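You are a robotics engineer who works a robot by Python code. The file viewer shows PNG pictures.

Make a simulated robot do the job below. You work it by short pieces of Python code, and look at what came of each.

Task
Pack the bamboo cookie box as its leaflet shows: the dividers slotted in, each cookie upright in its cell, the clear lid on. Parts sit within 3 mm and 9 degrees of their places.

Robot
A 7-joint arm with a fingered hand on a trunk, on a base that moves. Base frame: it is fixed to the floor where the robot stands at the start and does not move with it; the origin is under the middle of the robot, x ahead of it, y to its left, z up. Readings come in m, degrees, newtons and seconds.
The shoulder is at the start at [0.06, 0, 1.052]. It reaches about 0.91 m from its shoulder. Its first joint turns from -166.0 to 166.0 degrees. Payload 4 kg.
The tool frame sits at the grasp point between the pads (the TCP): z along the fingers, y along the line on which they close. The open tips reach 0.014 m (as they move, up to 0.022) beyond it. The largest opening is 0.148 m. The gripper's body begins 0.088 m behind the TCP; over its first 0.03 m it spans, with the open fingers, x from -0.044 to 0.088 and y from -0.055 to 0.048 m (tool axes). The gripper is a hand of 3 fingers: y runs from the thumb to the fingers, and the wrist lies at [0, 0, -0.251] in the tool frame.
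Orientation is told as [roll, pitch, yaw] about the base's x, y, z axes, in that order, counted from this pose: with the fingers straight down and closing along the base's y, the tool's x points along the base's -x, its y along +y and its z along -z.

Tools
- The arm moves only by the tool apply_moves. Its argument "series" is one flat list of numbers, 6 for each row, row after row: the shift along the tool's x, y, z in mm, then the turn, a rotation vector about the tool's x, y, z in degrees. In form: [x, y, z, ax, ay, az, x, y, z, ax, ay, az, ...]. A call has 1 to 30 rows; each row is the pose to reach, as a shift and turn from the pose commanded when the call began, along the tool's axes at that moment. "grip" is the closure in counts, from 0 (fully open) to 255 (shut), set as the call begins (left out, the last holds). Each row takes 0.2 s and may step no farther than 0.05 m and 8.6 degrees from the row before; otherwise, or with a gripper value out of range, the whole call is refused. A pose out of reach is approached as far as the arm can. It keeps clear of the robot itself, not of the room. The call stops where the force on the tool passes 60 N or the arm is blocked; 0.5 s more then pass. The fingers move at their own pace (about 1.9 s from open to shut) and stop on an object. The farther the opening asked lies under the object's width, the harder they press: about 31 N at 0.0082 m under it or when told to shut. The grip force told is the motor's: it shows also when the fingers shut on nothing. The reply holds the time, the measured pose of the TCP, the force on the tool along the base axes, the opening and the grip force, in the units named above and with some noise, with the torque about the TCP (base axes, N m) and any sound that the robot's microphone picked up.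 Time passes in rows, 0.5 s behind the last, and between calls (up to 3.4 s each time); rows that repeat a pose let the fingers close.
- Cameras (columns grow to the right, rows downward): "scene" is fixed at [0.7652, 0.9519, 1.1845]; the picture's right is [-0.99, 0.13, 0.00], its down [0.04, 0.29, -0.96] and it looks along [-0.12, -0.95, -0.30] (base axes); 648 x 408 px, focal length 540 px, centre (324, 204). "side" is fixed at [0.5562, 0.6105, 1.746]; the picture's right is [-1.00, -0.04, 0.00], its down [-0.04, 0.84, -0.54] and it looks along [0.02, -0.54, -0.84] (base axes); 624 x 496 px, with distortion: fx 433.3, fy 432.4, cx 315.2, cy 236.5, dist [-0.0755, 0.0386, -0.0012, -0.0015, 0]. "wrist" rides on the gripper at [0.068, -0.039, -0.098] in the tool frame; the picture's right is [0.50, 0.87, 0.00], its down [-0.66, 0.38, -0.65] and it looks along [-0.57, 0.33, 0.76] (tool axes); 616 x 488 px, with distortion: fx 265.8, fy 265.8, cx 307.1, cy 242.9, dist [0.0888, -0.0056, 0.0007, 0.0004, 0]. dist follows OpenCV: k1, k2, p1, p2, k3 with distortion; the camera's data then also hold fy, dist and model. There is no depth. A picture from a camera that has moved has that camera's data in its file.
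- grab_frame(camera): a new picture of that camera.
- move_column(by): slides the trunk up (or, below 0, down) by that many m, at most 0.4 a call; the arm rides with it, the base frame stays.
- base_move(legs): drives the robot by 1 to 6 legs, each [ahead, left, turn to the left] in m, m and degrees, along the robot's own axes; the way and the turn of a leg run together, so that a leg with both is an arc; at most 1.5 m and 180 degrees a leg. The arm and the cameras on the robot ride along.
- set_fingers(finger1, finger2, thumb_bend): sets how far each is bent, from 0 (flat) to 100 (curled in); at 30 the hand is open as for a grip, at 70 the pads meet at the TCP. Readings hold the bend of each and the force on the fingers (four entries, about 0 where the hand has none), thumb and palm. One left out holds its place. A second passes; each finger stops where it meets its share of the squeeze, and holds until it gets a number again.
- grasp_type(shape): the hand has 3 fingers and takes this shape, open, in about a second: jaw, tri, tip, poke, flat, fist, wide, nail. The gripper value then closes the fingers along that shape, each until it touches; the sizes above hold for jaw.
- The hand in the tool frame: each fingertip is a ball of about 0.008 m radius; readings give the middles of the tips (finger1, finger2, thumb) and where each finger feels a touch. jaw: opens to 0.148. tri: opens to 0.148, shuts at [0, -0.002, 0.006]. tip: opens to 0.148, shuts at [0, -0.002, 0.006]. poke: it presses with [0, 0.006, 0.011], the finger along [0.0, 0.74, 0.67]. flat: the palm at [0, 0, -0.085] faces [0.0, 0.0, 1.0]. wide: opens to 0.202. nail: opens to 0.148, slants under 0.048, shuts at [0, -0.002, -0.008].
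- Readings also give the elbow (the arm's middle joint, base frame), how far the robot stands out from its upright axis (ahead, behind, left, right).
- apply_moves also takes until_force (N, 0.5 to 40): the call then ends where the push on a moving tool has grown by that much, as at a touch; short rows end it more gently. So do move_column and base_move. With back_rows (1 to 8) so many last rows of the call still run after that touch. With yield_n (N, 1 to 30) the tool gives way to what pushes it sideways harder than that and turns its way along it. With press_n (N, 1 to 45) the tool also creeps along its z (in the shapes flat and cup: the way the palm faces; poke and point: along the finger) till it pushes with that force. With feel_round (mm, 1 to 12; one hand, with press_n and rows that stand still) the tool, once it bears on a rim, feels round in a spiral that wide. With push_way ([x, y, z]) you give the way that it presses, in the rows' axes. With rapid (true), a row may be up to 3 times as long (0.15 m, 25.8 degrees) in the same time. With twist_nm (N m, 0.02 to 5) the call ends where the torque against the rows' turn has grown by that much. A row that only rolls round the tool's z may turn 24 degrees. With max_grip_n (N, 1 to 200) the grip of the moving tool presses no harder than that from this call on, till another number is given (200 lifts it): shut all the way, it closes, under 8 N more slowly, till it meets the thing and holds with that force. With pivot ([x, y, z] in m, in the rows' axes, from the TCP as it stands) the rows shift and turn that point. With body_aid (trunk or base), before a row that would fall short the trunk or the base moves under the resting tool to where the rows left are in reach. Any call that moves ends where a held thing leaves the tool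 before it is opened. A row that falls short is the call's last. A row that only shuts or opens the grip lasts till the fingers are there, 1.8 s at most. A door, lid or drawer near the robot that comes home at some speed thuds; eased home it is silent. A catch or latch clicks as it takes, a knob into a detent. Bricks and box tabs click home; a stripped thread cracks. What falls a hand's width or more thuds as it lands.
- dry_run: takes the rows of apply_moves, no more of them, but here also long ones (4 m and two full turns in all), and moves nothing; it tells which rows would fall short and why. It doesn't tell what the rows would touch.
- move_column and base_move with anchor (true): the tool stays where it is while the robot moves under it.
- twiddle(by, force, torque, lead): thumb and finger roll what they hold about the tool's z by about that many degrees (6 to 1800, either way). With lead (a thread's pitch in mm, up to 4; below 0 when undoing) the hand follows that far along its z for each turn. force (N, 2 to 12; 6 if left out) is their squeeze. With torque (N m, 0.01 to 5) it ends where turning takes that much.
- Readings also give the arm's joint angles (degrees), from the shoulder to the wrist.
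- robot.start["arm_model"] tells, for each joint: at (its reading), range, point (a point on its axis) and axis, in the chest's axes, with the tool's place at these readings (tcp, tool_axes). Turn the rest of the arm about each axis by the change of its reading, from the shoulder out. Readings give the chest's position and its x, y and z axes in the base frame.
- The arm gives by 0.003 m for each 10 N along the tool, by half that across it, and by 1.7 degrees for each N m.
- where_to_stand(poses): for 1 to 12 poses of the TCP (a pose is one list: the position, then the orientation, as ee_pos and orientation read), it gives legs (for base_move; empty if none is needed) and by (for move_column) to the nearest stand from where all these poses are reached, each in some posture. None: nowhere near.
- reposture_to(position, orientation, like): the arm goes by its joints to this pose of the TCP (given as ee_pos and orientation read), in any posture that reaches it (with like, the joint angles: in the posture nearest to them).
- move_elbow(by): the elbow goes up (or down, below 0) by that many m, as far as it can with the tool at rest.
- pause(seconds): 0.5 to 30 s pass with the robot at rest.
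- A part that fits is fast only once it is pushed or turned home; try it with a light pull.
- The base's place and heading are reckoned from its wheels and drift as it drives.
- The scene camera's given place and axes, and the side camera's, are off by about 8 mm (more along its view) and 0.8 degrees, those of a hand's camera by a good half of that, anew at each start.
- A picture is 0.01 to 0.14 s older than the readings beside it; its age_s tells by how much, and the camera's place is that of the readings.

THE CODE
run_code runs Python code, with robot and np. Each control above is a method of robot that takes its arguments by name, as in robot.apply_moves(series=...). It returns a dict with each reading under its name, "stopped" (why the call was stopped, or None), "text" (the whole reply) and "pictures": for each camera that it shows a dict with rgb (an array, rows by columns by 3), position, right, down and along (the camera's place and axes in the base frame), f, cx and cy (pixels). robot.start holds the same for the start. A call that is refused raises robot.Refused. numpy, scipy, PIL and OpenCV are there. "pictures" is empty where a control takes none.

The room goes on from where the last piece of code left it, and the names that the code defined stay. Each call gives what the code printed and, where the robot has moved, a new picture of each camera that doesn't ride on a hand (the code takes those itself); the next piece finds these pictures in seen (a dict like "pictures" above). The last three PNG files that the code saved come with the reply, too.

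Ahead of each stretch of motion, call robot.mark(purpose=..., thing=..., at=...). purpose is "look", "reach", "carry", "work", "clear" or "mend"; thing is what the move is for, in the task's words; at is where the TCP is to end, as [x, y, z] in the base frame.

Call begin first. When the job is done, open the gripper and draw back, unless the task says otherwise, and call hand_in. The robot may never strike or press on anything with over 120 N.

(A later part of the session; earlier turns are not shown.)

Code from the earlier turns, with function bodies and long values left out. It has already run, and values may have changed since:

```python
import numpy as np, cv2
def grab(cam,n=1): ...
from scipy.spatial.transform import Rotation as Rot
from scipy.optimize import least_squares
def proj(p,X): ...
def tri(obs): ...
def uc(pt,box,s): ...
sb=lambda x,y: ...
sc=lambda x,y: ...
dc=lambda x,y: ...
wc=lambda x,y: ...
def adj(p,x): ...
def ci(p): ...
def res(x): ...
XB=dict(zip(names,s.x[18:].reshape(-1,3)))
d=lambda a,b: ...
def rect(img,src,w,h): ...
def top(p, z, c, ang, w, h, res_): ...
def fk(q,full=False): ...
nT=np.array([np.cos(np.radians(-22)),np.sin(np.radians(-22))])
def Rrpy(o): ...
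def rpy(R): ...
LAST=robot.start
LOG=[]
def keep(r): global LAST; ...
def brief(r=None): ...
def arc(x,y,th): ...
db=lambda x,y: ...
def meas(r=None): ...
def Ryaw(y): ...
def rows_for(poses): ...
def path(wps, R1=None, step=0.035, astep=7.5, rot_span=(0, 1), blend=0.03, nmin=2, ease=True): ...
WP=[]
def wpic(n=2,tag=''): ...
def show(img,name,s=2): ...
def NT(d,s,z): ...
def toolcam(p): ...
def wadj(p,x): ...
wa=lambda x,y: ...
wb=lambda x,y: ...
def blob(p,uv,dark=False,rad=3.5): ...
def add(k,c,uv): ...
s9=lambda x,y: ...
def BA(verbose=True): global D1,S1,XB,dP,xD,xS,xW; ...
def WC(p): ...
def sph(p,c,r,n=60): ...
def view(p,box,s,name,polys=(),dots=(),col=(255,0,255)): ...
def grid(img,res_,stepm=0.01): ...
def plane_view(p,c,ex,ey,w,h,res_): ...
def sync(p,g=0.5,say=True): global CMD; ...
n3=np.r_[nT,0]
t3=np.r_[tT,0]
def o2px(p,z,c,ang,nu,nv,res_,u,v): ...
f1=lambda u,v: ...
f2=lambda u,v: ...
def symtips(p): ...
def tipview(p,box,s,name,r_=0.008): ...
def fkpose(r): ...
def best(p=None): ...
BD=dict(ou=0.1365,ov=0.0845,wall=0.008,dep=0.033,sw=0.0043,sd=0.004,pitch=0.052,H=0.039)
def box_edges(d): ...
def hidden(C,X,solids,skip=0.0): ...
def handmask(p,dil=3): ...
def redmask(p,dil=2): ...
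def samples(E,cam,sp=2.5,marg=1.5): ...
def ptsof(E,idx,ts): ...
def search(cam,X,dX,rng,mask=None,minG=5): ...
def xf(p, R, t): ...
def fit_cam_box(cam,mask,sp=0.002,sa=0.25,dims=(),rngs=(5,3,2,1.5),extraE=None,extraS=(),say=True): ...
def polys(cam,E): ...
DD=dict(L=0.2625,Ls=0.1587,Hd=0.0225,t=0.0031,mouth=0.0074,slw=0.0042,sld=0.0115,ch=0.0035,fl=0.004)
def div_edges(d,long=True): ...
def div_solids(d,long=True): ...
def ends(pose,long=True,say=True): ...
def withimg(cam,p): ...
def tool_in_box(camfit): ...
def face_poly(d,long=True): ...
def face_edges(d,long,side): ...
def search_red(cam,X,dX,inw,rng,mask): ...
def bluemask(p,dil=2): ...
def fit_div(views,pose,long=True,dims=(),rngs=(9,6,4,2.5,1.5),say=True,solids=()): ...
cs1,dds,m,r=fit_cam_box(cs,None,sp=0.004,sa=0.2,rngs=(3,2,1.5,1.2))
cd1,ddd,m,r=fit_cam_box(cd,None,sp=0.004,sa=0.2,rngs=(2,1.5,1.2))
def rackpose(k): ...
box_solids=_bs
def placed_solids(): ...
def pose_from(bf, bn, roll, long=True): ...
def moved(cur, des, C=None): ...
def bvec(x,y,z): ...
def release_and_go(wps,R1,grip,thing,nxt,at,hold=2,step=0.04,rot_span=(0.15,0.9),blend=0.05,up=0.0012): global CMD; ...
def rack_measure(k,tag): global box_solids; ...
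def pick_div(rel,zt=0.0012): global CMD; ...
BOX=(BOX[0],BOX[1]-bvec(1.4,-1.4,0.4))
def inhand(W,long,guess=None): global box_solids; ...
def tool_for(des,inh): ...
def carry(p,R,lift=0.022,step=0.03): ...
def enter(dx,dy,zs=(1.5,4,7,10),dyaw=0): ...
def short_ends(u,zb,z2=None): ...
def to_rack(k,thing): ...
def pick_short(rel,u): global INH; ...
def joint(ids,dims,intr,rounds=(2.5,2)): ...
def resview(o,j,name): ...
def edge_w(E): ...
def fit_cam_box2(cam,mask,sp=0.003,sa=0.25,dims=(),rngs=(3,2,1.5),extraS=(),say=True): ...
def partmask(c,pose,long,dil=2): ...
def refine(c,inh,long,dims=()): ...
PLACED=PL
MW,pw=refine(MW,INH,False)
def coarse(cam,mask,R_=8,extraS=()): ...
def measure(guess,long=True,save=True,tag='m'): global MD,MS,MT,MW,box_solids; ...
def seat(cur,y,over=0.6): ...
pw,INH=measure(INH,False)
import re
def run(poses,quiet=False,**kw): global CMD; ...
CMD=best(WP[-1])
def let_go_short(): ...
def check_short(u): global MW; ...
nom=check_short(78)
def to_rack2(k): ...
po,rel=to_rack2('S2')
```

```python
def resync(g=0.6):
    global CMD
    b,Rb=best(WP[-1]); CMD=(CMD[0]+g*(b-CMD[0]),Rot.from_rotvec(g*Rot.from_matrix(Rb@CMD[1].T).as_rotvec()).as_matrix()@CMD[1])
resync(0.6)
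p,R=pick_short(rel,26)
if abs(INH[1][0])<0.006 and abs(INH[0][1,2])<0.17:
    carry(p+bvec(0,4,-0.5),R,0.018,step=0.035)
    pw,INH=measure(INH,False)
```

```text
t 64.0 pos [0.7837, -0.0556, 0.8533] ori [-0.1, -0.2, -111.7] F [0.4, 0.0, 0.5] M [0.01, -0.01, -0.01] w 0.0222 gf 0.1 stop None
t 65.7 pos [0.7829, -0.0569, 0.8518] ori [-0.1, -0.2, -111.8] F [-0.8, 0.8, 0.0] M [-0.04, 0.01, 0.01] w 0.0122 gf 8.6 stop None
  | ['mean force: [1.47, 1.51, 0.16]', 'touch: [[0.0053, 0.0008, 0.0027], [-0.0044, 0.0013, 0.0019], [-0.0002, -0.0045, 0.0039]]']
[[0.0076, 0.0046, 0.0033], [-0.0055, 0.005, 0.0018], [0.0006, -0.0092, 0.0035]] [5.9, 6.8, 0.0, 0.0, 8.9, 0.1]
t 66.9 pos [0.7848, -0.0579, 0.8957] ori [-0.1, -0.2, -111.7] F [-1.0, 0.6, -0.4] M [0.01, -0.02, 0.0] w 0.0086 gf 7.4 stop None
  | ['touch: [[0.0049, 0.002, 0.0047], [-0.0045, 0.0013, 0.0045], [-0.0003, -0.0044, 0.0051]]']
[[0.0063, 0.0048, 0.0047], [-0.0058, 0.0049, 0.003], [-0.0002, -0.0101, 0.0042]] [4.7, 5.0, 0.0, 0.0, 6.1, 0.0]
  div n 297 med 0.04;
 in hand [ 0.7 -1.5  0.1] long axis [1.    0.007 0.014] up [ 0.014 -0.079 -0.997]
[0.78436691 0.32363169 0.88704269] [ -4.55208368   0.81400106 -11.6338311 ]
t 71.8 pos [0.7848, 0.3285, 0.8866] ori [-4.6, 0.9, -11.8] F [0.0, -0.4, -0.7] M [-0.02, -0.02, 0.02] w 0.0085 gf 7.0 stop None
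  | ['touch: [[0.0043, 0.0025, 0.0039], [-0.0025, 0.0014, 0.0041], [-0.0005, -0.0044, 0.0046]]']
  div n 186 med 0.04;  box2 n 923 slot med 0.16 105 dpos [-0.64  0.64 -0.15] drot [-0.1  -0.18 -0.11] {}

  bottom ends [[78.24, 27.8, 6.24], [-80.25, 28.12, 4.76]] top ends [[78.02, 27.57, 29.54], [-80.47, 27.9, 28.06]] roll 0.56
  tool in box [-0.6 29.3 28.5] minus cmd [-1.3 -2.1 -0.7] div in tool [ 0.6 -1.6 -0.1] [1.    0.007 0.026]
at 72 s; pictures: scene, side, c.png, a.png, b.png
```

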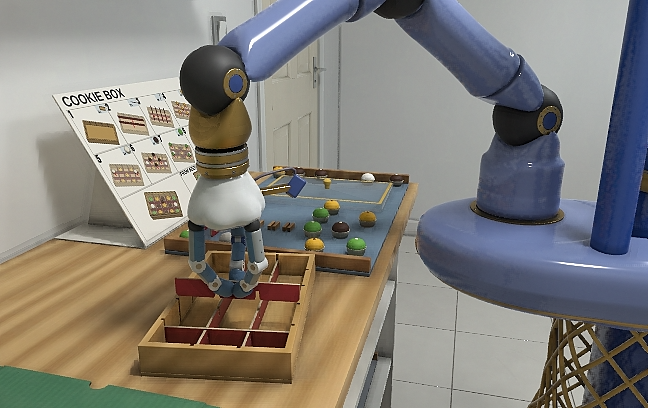

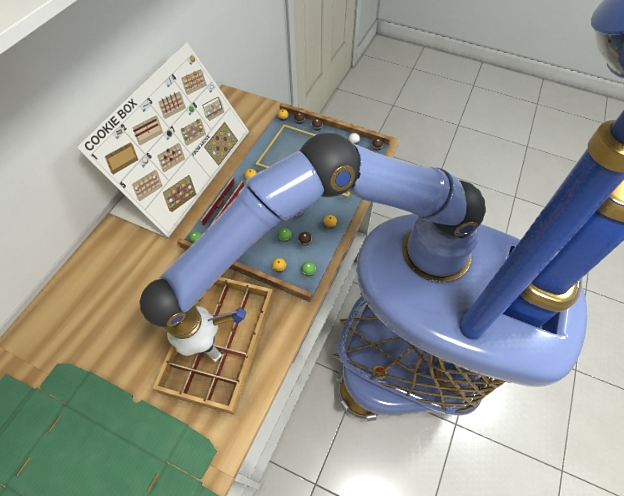

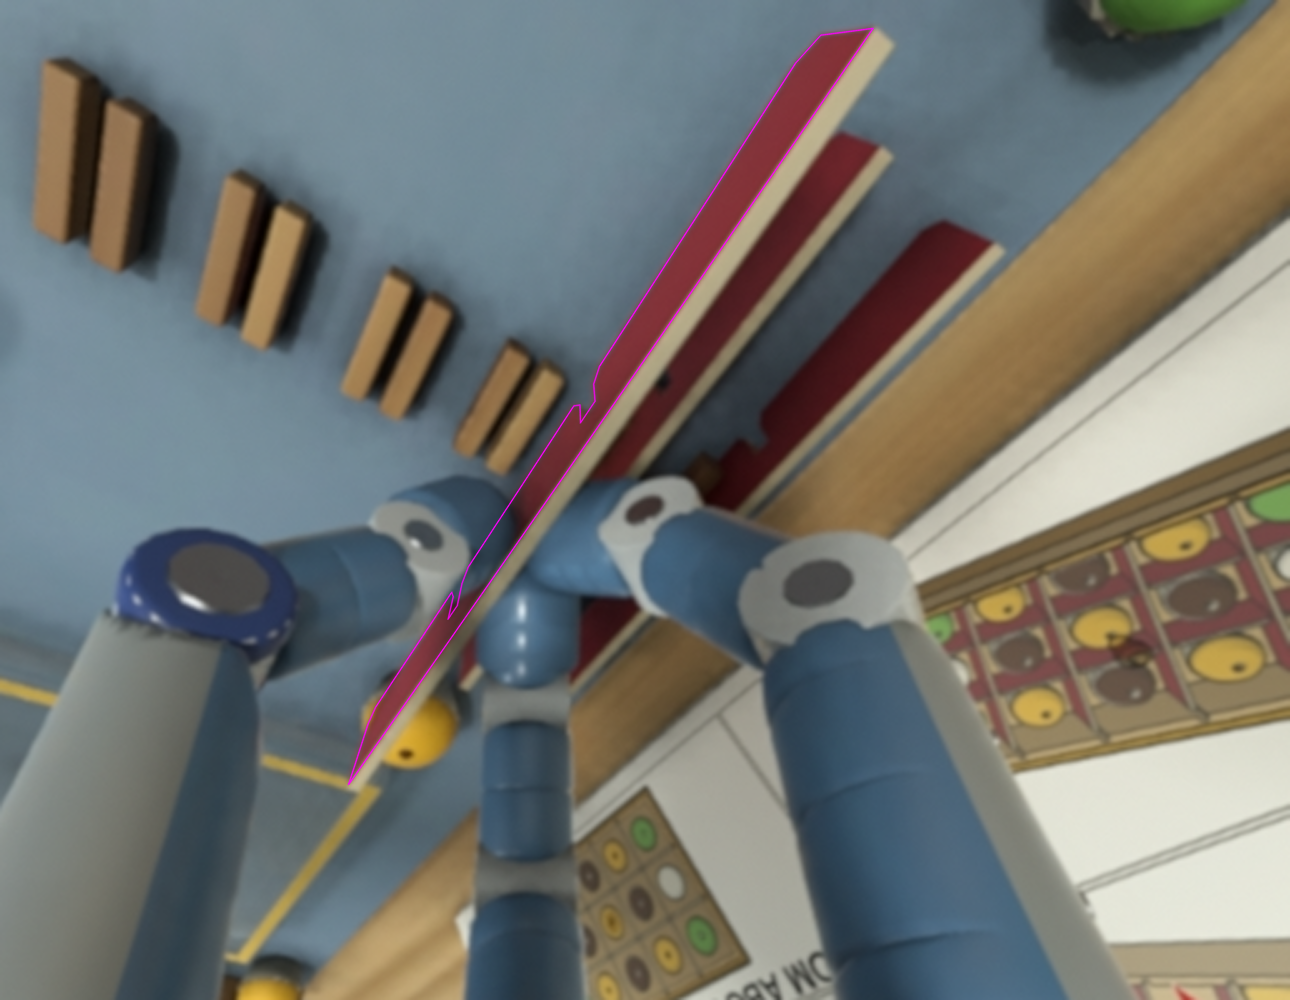

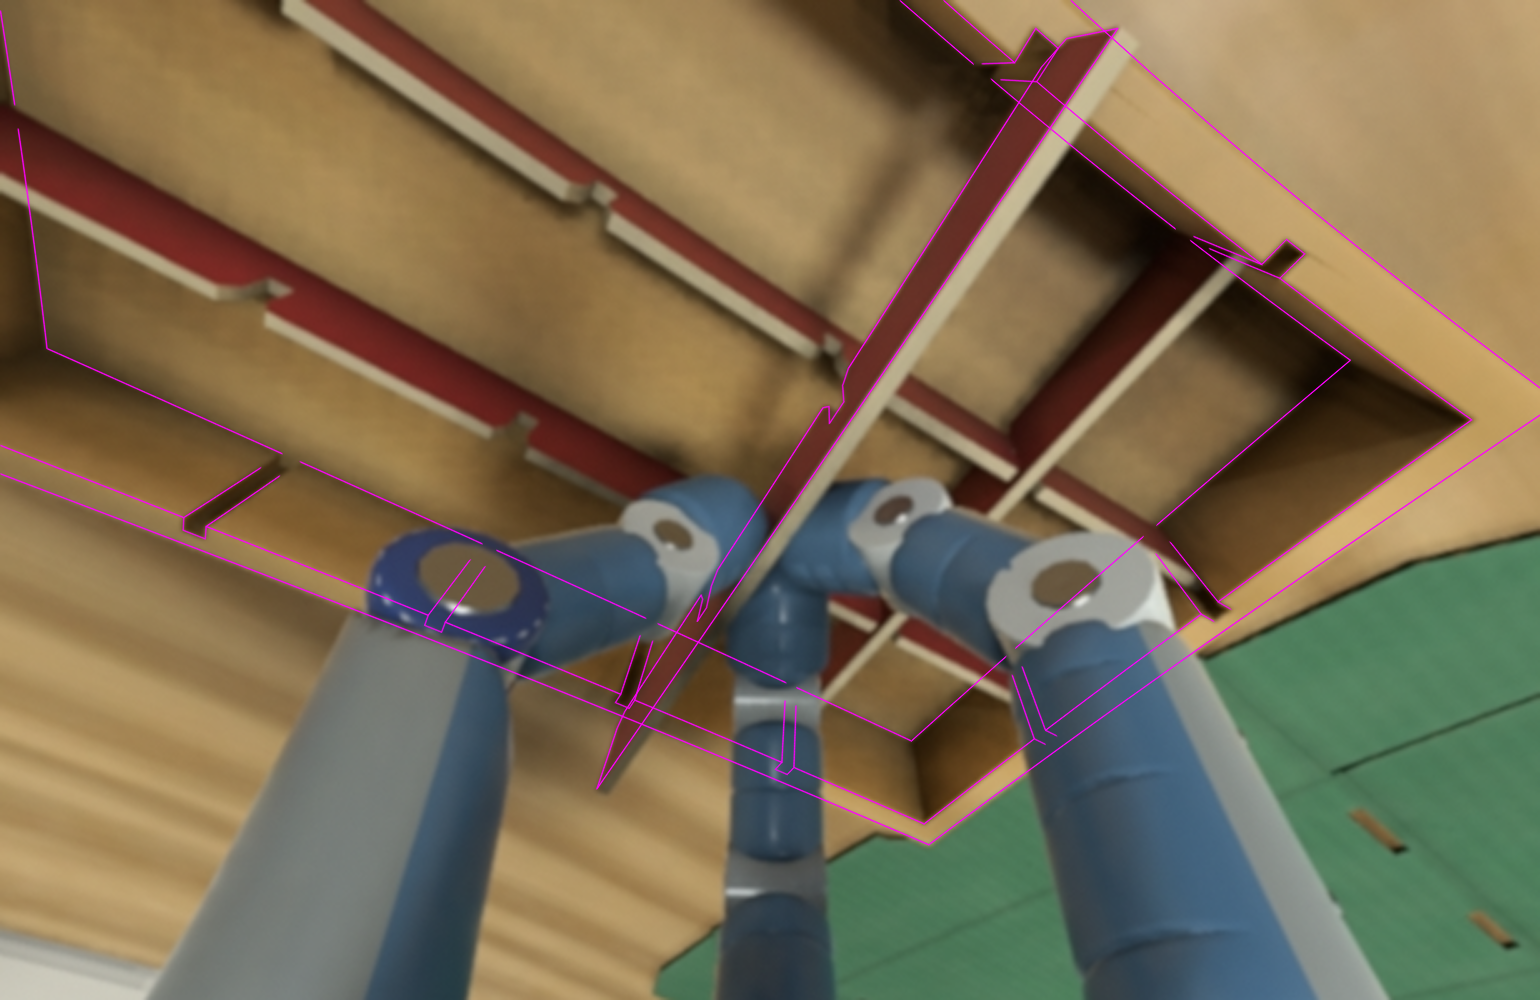

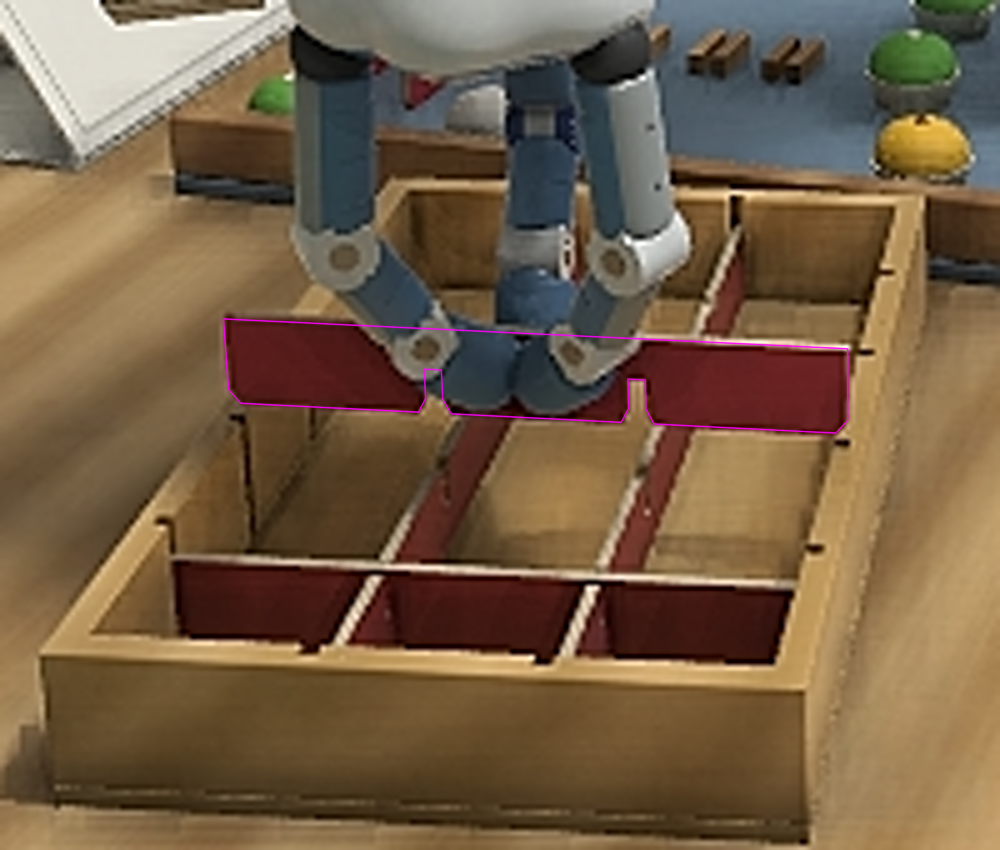

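```python
def trim(u,z=2.5):
    des=pose_from(*short_ends(u,z),0); p,R=moved(pw,des)
    run(path([p],R,step=0.004))
trim(26)
pw,INH=measure(INH,False)
```

```text
t 72.5 pos [0.7872, 0.3261, 0.8834] ori [-5.0, 1.5, -11.3] F [0.0, -1.1, -0.3] M [0.03, 0.01, -0.01] w 0.0085 gf 7.6 stop None
  | ['touch: [[0.0043, 0.0016, 0.0041], [-0.0024, 0.0012, 0.0044], [-0.0001, -0.0039, 0.0049]]']
  div n 158 med 0.04;  box2 n 948 slot med 0.18 86 dpos [-0.16  0.35  0.13] drot [-0.08 -0.03 -0.05] {}

  bottom ends [[79.79, 25.81, 2.2], [-78.7, 24.26, 2.99]] top ends [[79.91, 25.77, 25.49], [-78.58, 24.22, 26.29]] roll 0.09
  tool in box [ 1.2 26.5 25.9] minus cmd [-0.7 -3.2 -0.3] div in tool [ 0.6 -1.5  0.2] [1.    0.006 0.023]
at 72 s; pictures: scene, side, a.png, b.png
```

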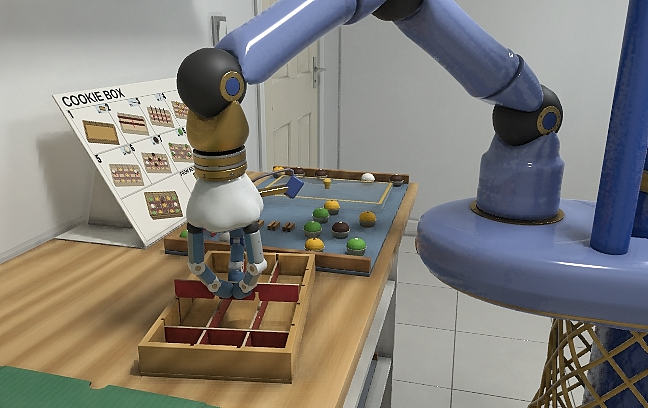

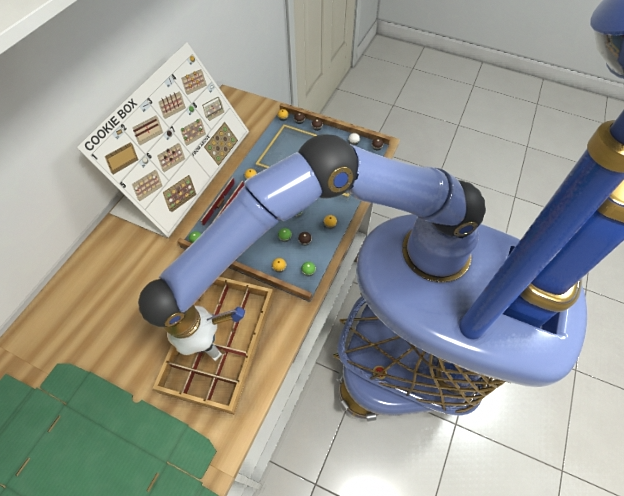

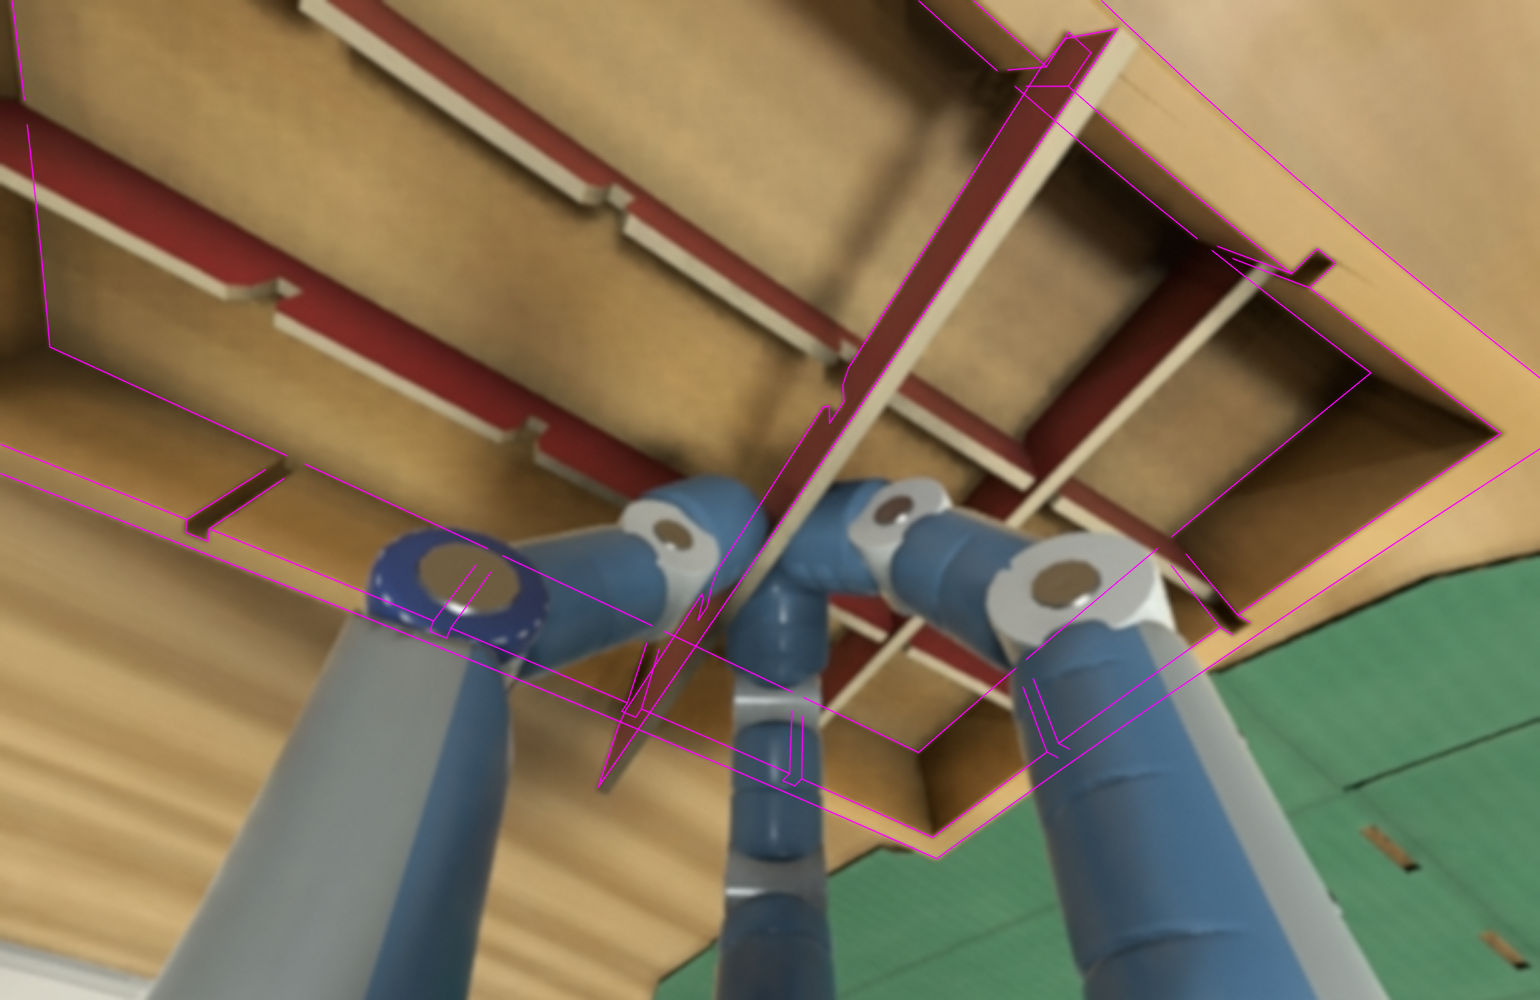

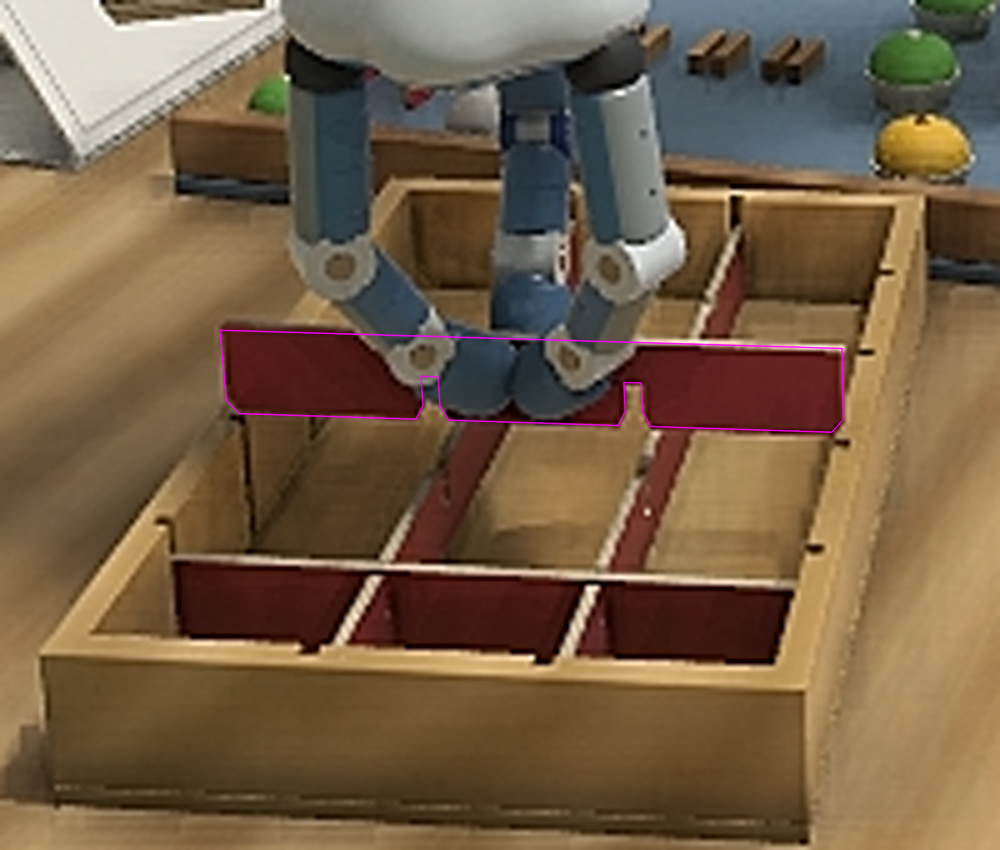

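```python
def trim(u,z=2.5,g=1.0):
    des=pose_from(*short_ends(u,z),0); p,R=moved(pw,des)
    d=p-CMD[0]; d[:2]*=g; R=Rot.from_rotvec(g*Rot.from_matrix(R@CMD[1].T).as_rotvec()).as_matrix()@CMD[1]
    run(path([CMD[0]+d],R,step=0.004))
trim(26,1.3,0.55)
print(LOG[-3]['joint angles'],LOG[-2]['joint angles'],LOG[-1]['joint angles'])
pw,INH=measure(INH,False,save=False)
```

```text
t 72.9 pos [0.7855, 0.3254, 0.8812] ori [-5.0, 1.4, -11.6] F [-0.1, 0.6, -0.2] M [0.0, 0.02, -0.03] w 0.0085 gf 7.6 stop None
  | ['touch: [[0.0041, 0.0017, 0.0038], [-0.0029, 0.0006, 0.0036], [-0.0002, -0.0041, 0.0047]]']
[-36.1, 47.8, 23.4, 73.3, -21.6, 66.9, -37.7] [-36.0, 48.4, 23.4, 72.7, -21.7, 67.6, -38.5] [-36.1, 48.6, 23.3, 72.7, -21.7, 67.5, -38.2]
  div n 149 med 0.04;  box2 n 944 slot med 0.17 85 dpos [-0.15  0.36  0.17] drot [-0.1  -0.03 -0.04] {}

  bottom ends [[79.78, 25.34, 0.76], [-78.72, 24.49, 1.6]] top ends [[79.9, 25.31, 24.06], [-78.6, 24.47, 24.9]] roll 0.06
  tool in box [ 1.2 26.4 24.4] minus cmd [-0.4 -3.8 -0.5] div in tool [ 0.6 -1.5  0.1] [1.    0.005 0.022]
at 73 s; pictures: scene, side
```

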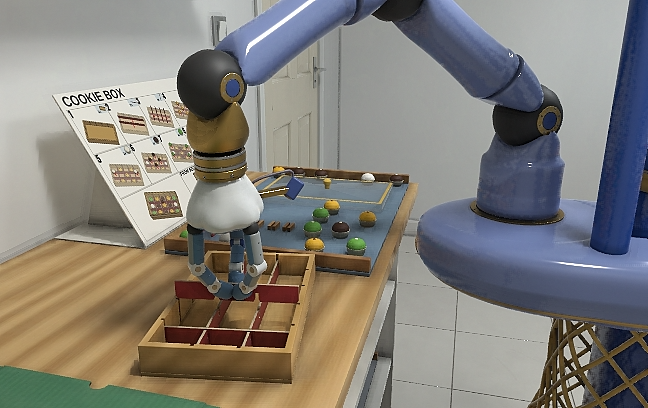

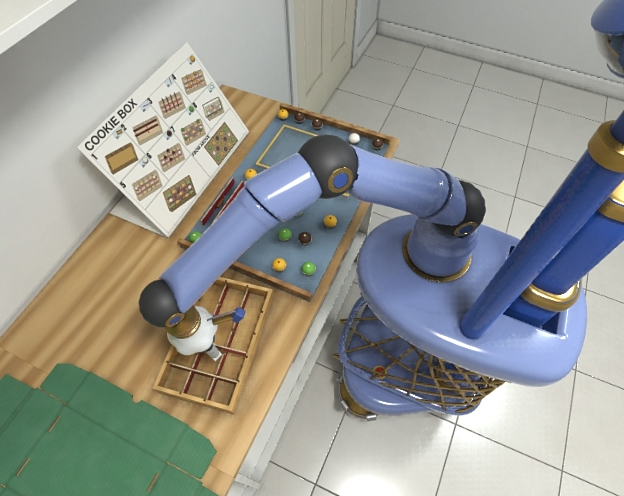

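```python
P0=CMD[0].copy();Rc=Rot.from_euler('z',-0.28,degrees=True).as_matrix()@CMD[1]
robot.mark(purpose='work',thing='short divider',at=(P0+bvec(0,1,-33)).tolist())
run([(P0+bvec(-0.3,y,-z),Rc) for y,z in[(0.8,0),(0.9,0.8),(1.0,1.8),(1.15,3),(1.2,4.5),(1.1,6.5)]],until_force=4)
pw,INH=measure(INH,False)
```

```text
t 74.5 pos [0.786, 0.3267, 0.8758] ori [-5.1, 1.4, -11.8] F [0.5, 0.5, -0.1] M [-0.02, 0.03, 0.0] w 0.0085 gf 7.5 stop None
  | ['touch: [[0.0046, 0.0021, 0.0043], [-0.0027, 0.0011, 0.0041], [0.0, -0.0042, 0.0047]]']
  div n 143 med 0.03;  box2 n 939 slot med 0.17 90 dpos [-0.31  0.08 -0.2 ] drot [ 0.04 -0.1  -0.04] {}

  bottom ends [[78.71, 25.92, -4.98], [-79.79, 25.86, -4.38]] top ends [[78.8, 25.85, 18.32], [-79.7, 25.8, 18.92]] roll 0.16
  tool in box [ 0.1 27.5 18.1] minus cmd [-1.2 -3.9 -0.3] div in tool [ 0.5 -1.7 -0.3] [1.    0.006 0.023]
at 75 s; pictures: scene, side, a.png, b.png
```

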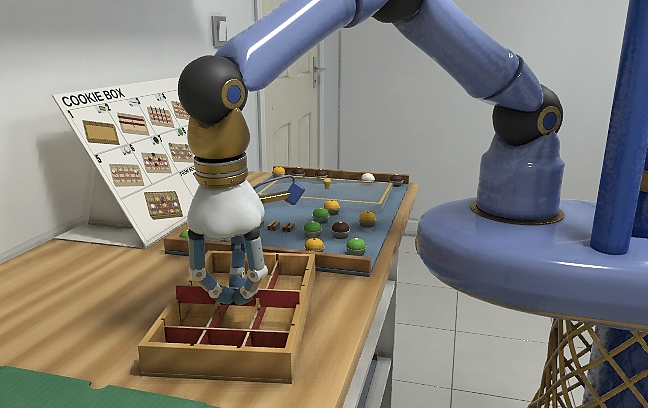

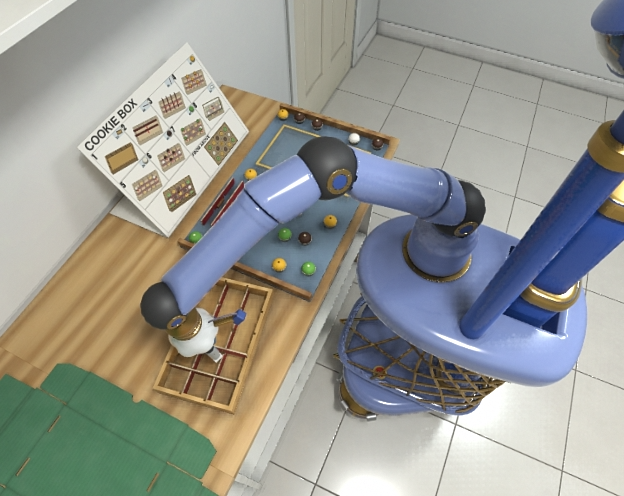

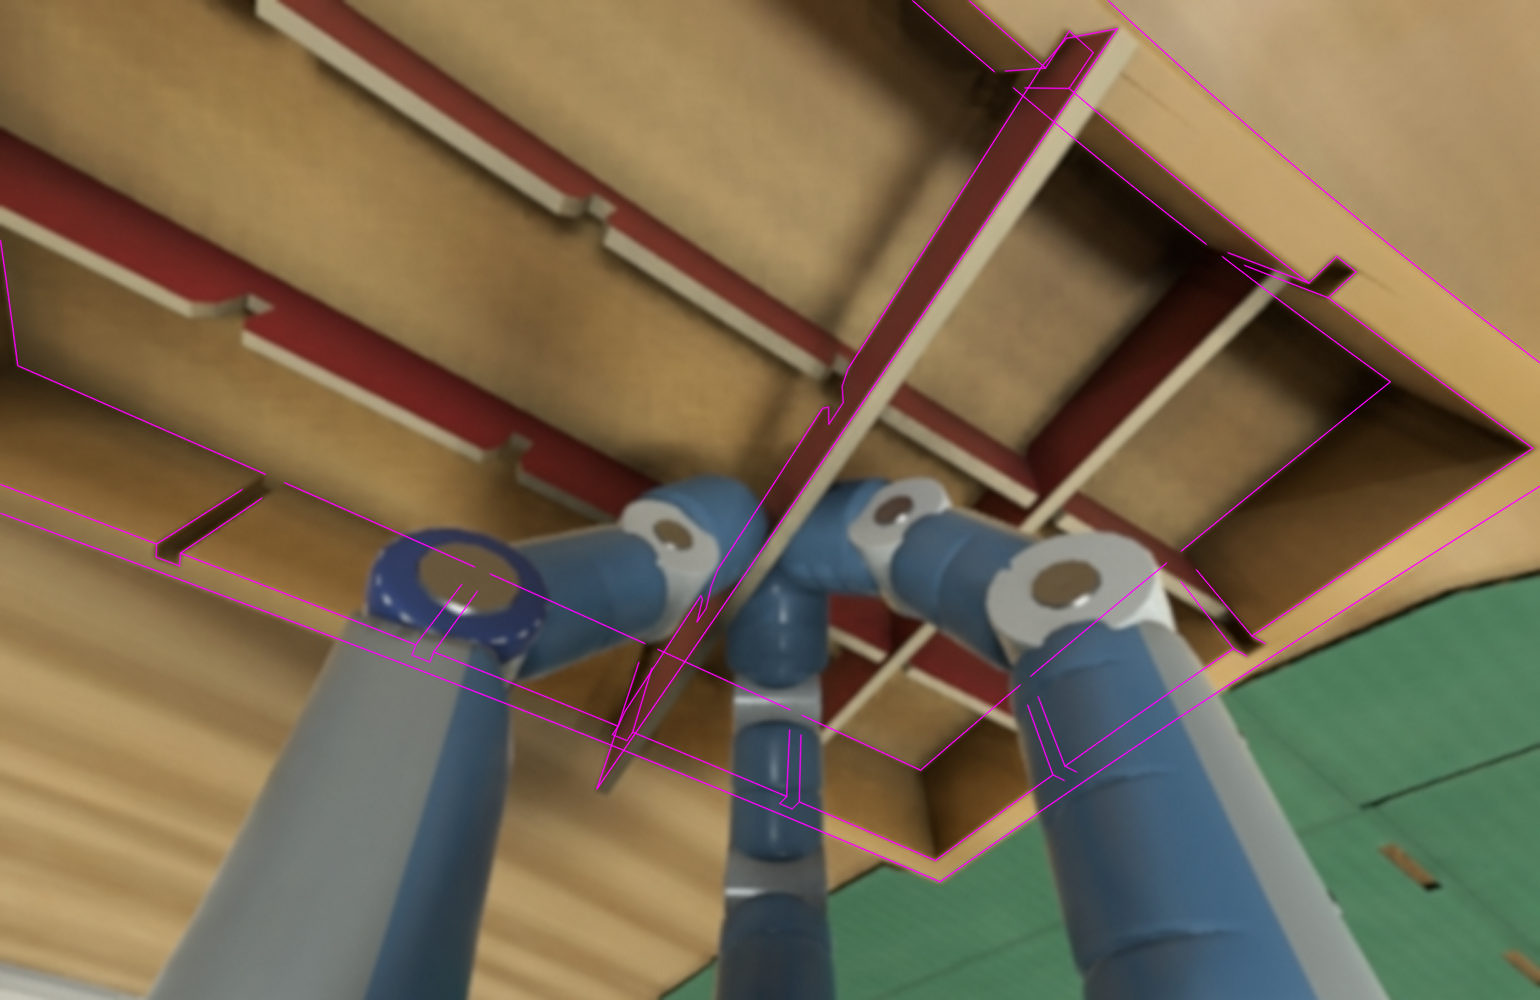

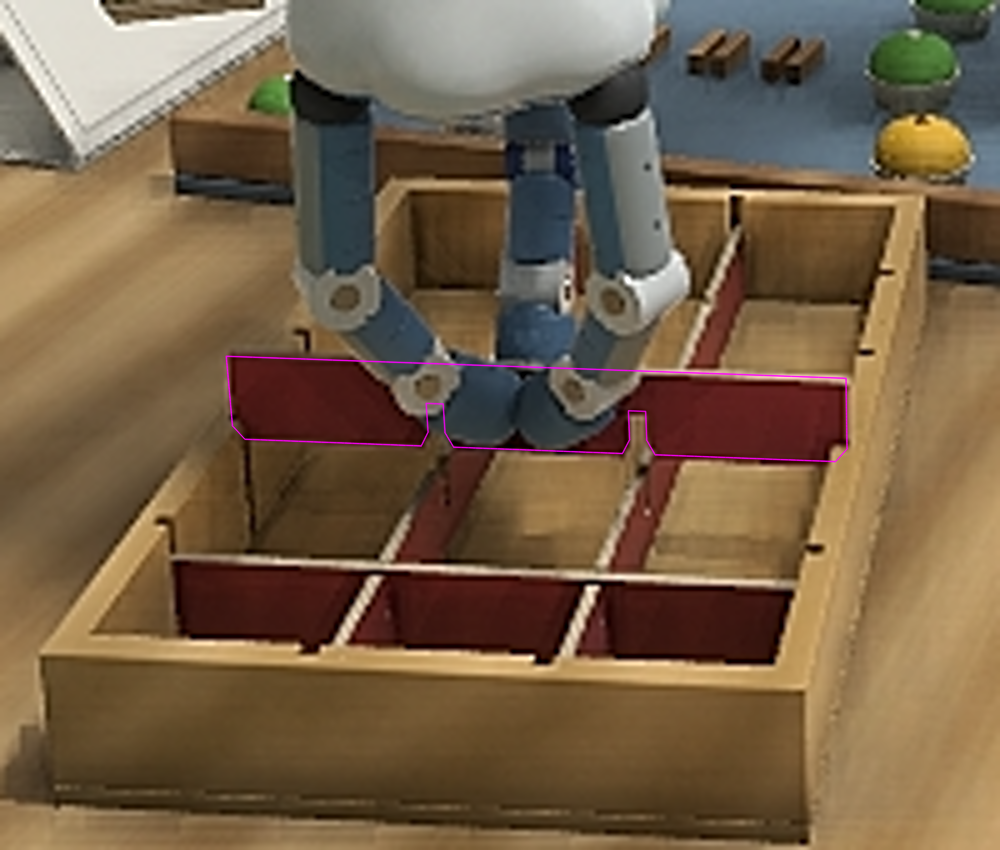

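```python
def seat_short(u):
    zb=pw[1][2]*1000-DD['Hd']*1000-(MT[0][2]*1000+6.8)
    des=pose_from(*short_ends(u,zb),0); p,R=moved(pw,des)
    w=p.copy(); w[2]=CMD[0][2]-0.005
    run(path([w,p],R,step=0.005,rot_span=(0,0.4),blend=0.003),until_force=4)
    return LAST['stopped'] is None or CMD[0][2]-p[2]<0.003
if seat_short(26):
    let_go_short(); nom=check_short(26)
```

```text
t 76.2 pos [0.7866, 0.3252, 0.8506] ori [-5.1, 1.0, -11.8] F [0.0, 0.4, -0.1] M [0.01, -0.03, 0.0] w 0.0085 gf 7.5 stop None
  | ['touch: [[0.0041, 0.0018, 0.0039], [-0.0038, 0.0015, 0.0043], [-0.0005, -0.0042, 0.005]]']
t 78.3 pos [0.7846, 0.3268, 0.8869] ori [-5.0, 0.9, -11.8] F [0.0, 0.5, 0.8] M [-0.05, -0.01, -0.02] w 0.0145 gf 0.0 stop None
  box2 n 973 slot med 0.12 83 dpos [-0.17  0.1   0.05] drot [-0.02 -0.07 -0.03] {}
  tool in box [-3.5 27.2 28.8] minus cmd [-5.2 -4.3  0.3]
at 78 s; pictures: scene, side, a.png, b.png
```

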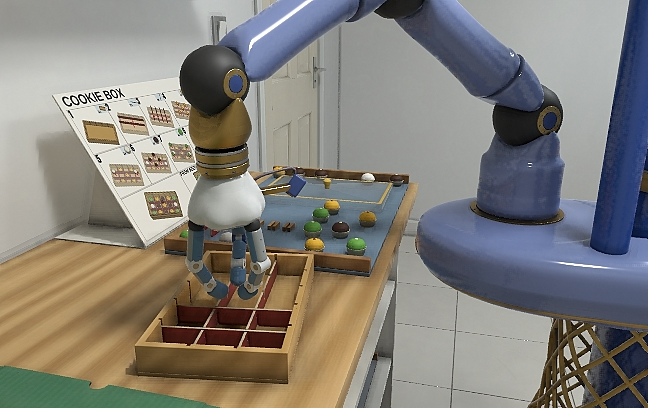

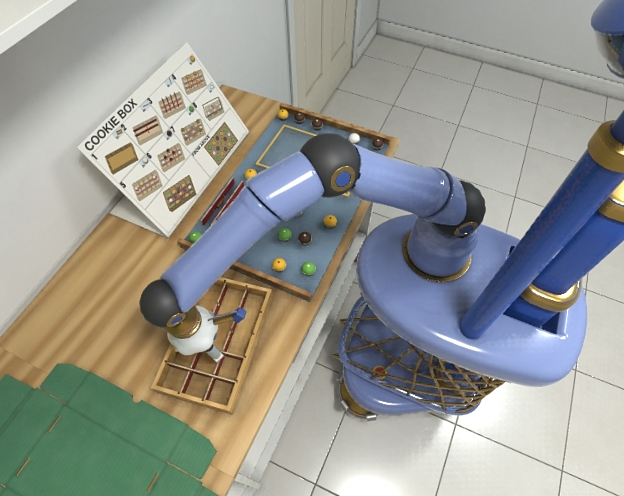

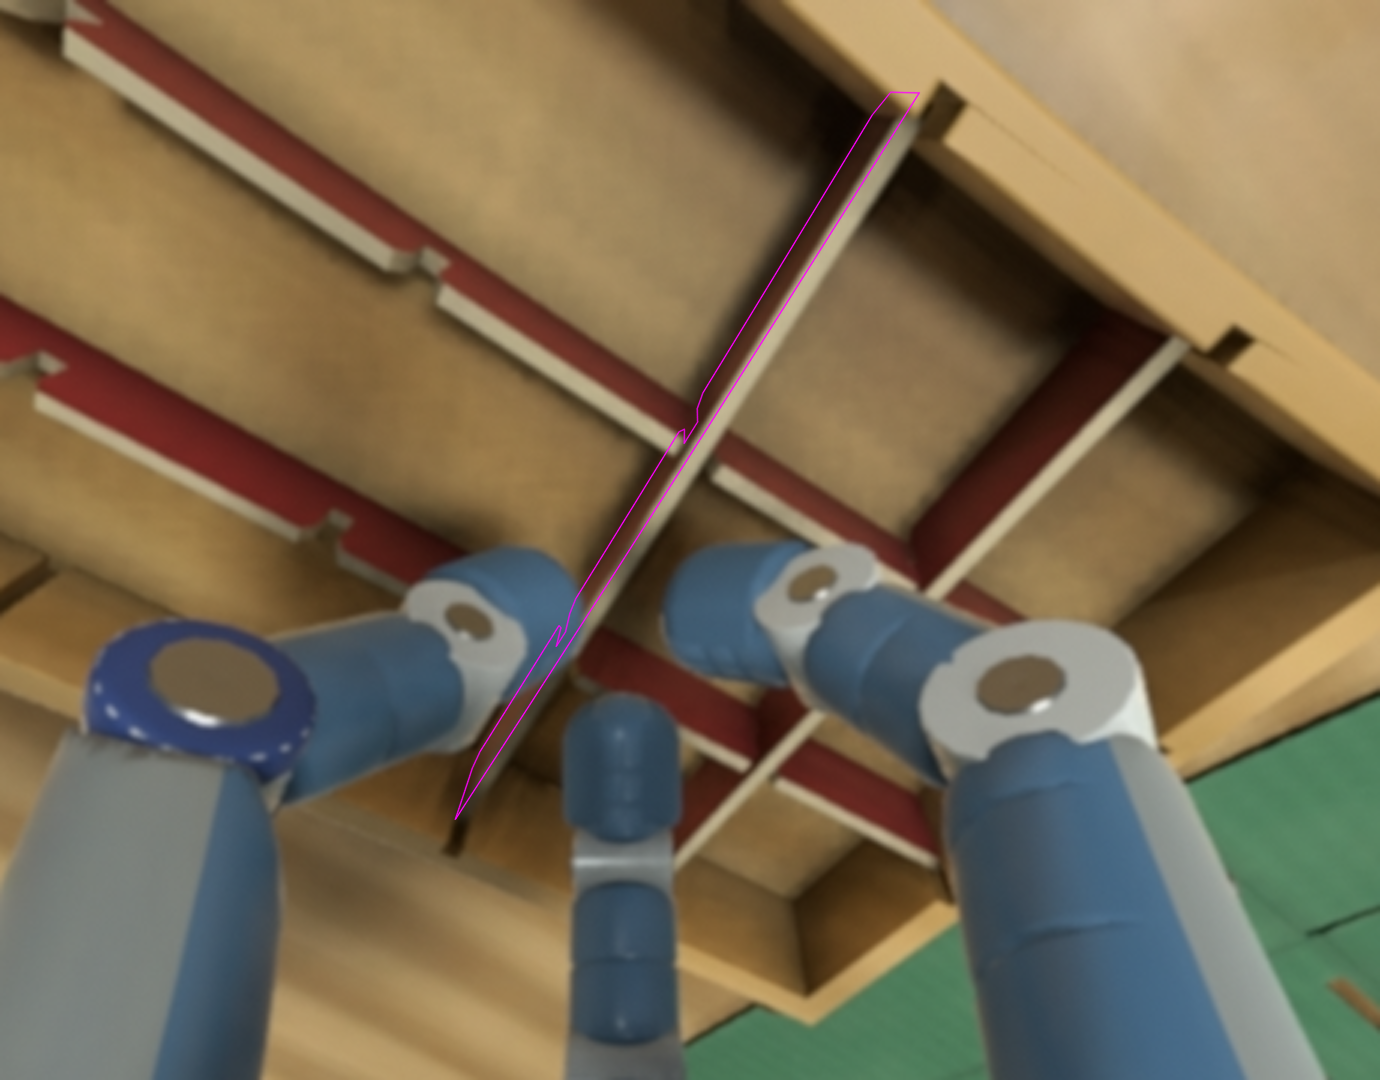

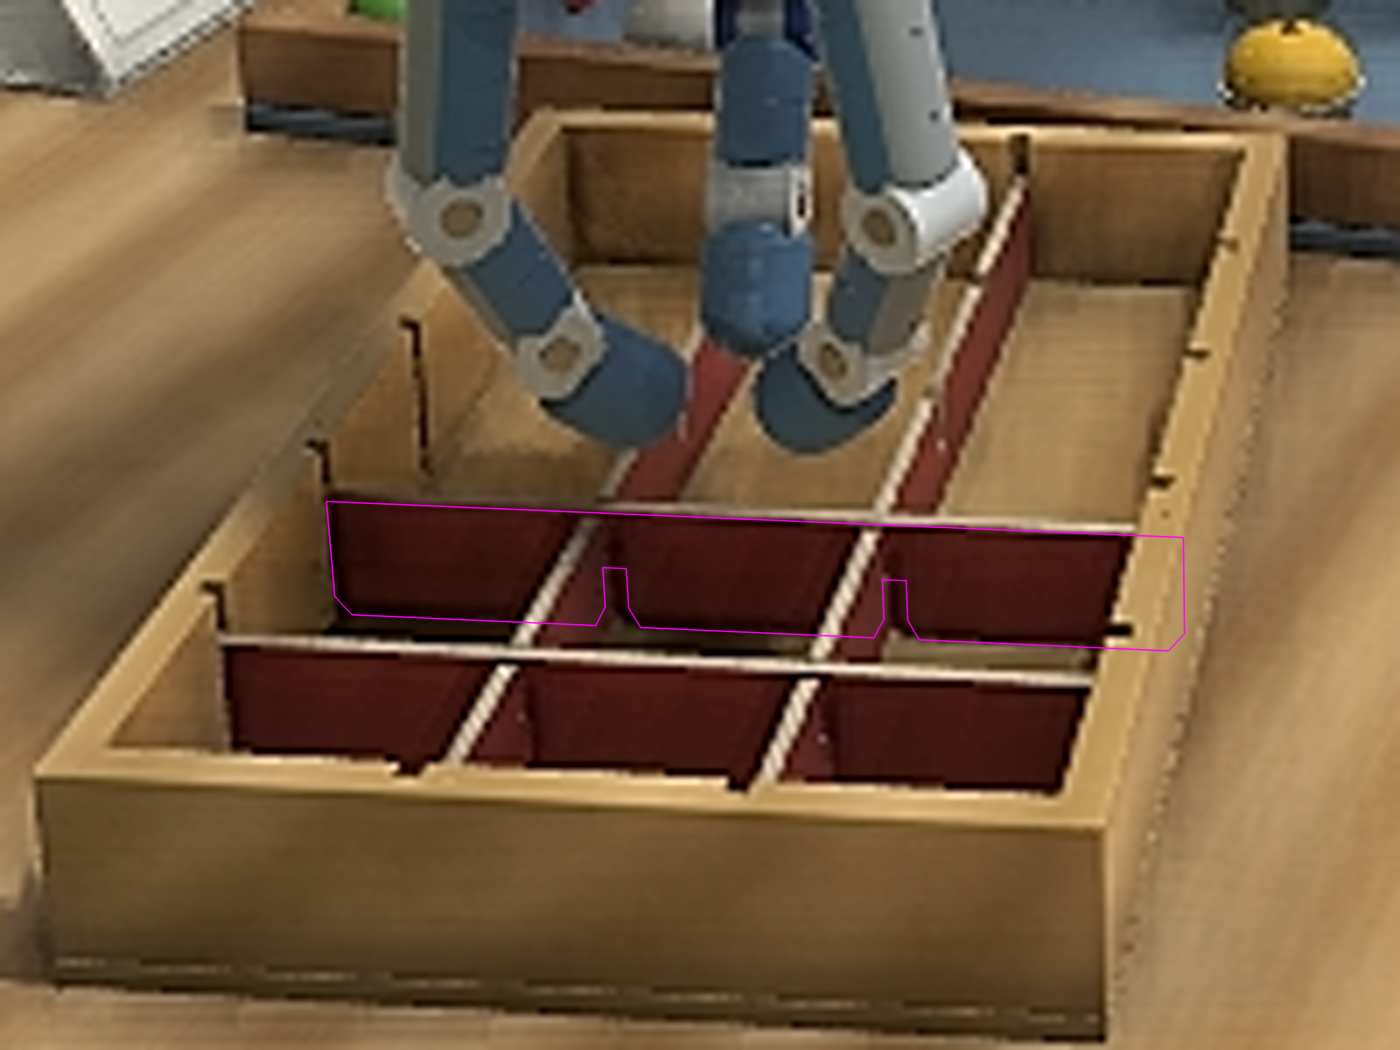

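```python
PLACED.append((nom,False))
def inv(R,t): return R.T,-R.T@t
cs1,_,m,r=fit_cam_box(cs1,None,sp=0.002,sa=0.1,rngs=(1.5,1.2))
CSW=xf(cs1,*inv(*BOX)); CDW=xf(cd1,*inv(*BOX))
def update_box(save=None,rngs=(5,3,2,1.2),apply=True):
    global BOX,cs1,cd1
    S=grab('scene',3); D=grab('side',3); x=np.zeros(3); E=box_edges(BD)
    cams=[withimg(CSW,S),withimg(CDW,D)]; masks=[handmask(p,2)|redmask(p,2) for p in(S,D)]
    def mk(x): return Rot.from_euler('z',x[2]).as_matrix()@BOX[0],BOX[1]+BOX[0]@np.r_[x[:2],0]
    for rng in rngs:
        M=[]
        for cam,mask,sc_ in zip(cams,masks,(1,.6)):
            c=xf(cam,*mk(x)); idx,ts=samples(E,c,2); X=ptsof(E,idx,ts); dX=E[idx,1]-E[idx,0]; dX/=np.linalg.norm(dX,axis=1,keepdims=True)
            m,n,ok,g=search(c,X,dX,max(1,rng*sc_),mask); ok&=~hidden(c['position'],X,box_solids(BD)+placed_solids(),0.0045)&(X[:,2]>-0.012)
            M.append((cam,X[ok],m[ok],n[ok],np.clip(g[ok]/20,.3,1)))
        def res(x):
            R,t=mk(x); return np.concatenate([((proj(cam,X@R.T+t)-m)*n).sum(1)*w/max(.35,rng/5) for cam,X,m,n,w in M])
        s=least_squares(res,x,loss='cauchy',x_scale=0.001); x=s.x
    print('  box moved',np.round(x[:2]*1000,2),np.degrees(x[2]).round(2),'med',np.median(np.abs(s.fun*.35)).round(2),len(s.fun))
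    if apply: BOX=mk(x); cs1=xf(CSW,*BOX); cd1=xf(CDW,*BOX)
    if save: view(xf(cams[0],*mk(x)),(120,235,330,390),6,save,polys(xf(cams[0],*mk(x)),E))
update_box('a.png')
```

```text
box fit n 434 med 0.12 dpos [-0.57  1.14  0.88] drot [ 0.02 -0.01  0.02] {}
  box moved [2.81 0.8 ] -0.29 med 0.1 652
at 78 s; pictures: a.png
```

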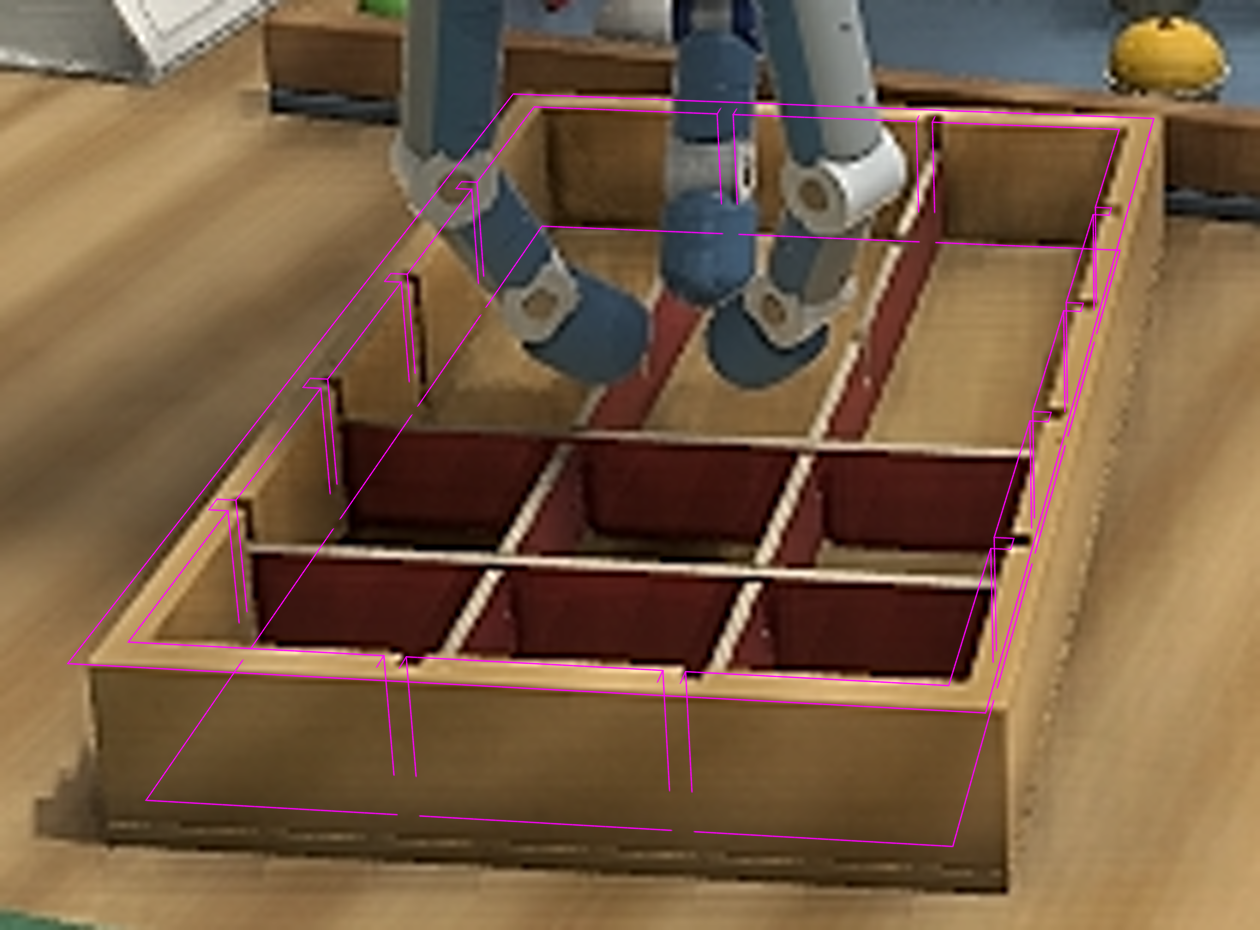

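```python
update_box('b.png',rngs=(2,1.2),apply=False)
po,rel=to_rack2('S3')
```

```text
box moved [0. 0.] 0.0 med 0.1 652
t 82.5 pos [0.8119, -0.0661, 0.8741] ori [-0.1, 0.2, -111.7] F [1.1, 0.3, 0.3] M [0.02, -0.02, 0.02] w 0.0208 gf 0.0 stop None
  cam tool [ 0.8132 -0.0651  0.8736] [-1.1000e-01  1.8000e-01 -1.1167e+02] minus cmd [ 1.   0.1 -2.2] [0.21 0.03 0.33]
  div n 260 med 0.05;
 S3 [ 0.8097 -0.0665  0.849 ] in tool [-2.7 -2.7 24.6] yaw in tool 0.64 fk [ 0.813  -0.0665  0.8757]
at 83 s; pictures: scene, side, b.png, a.png
```

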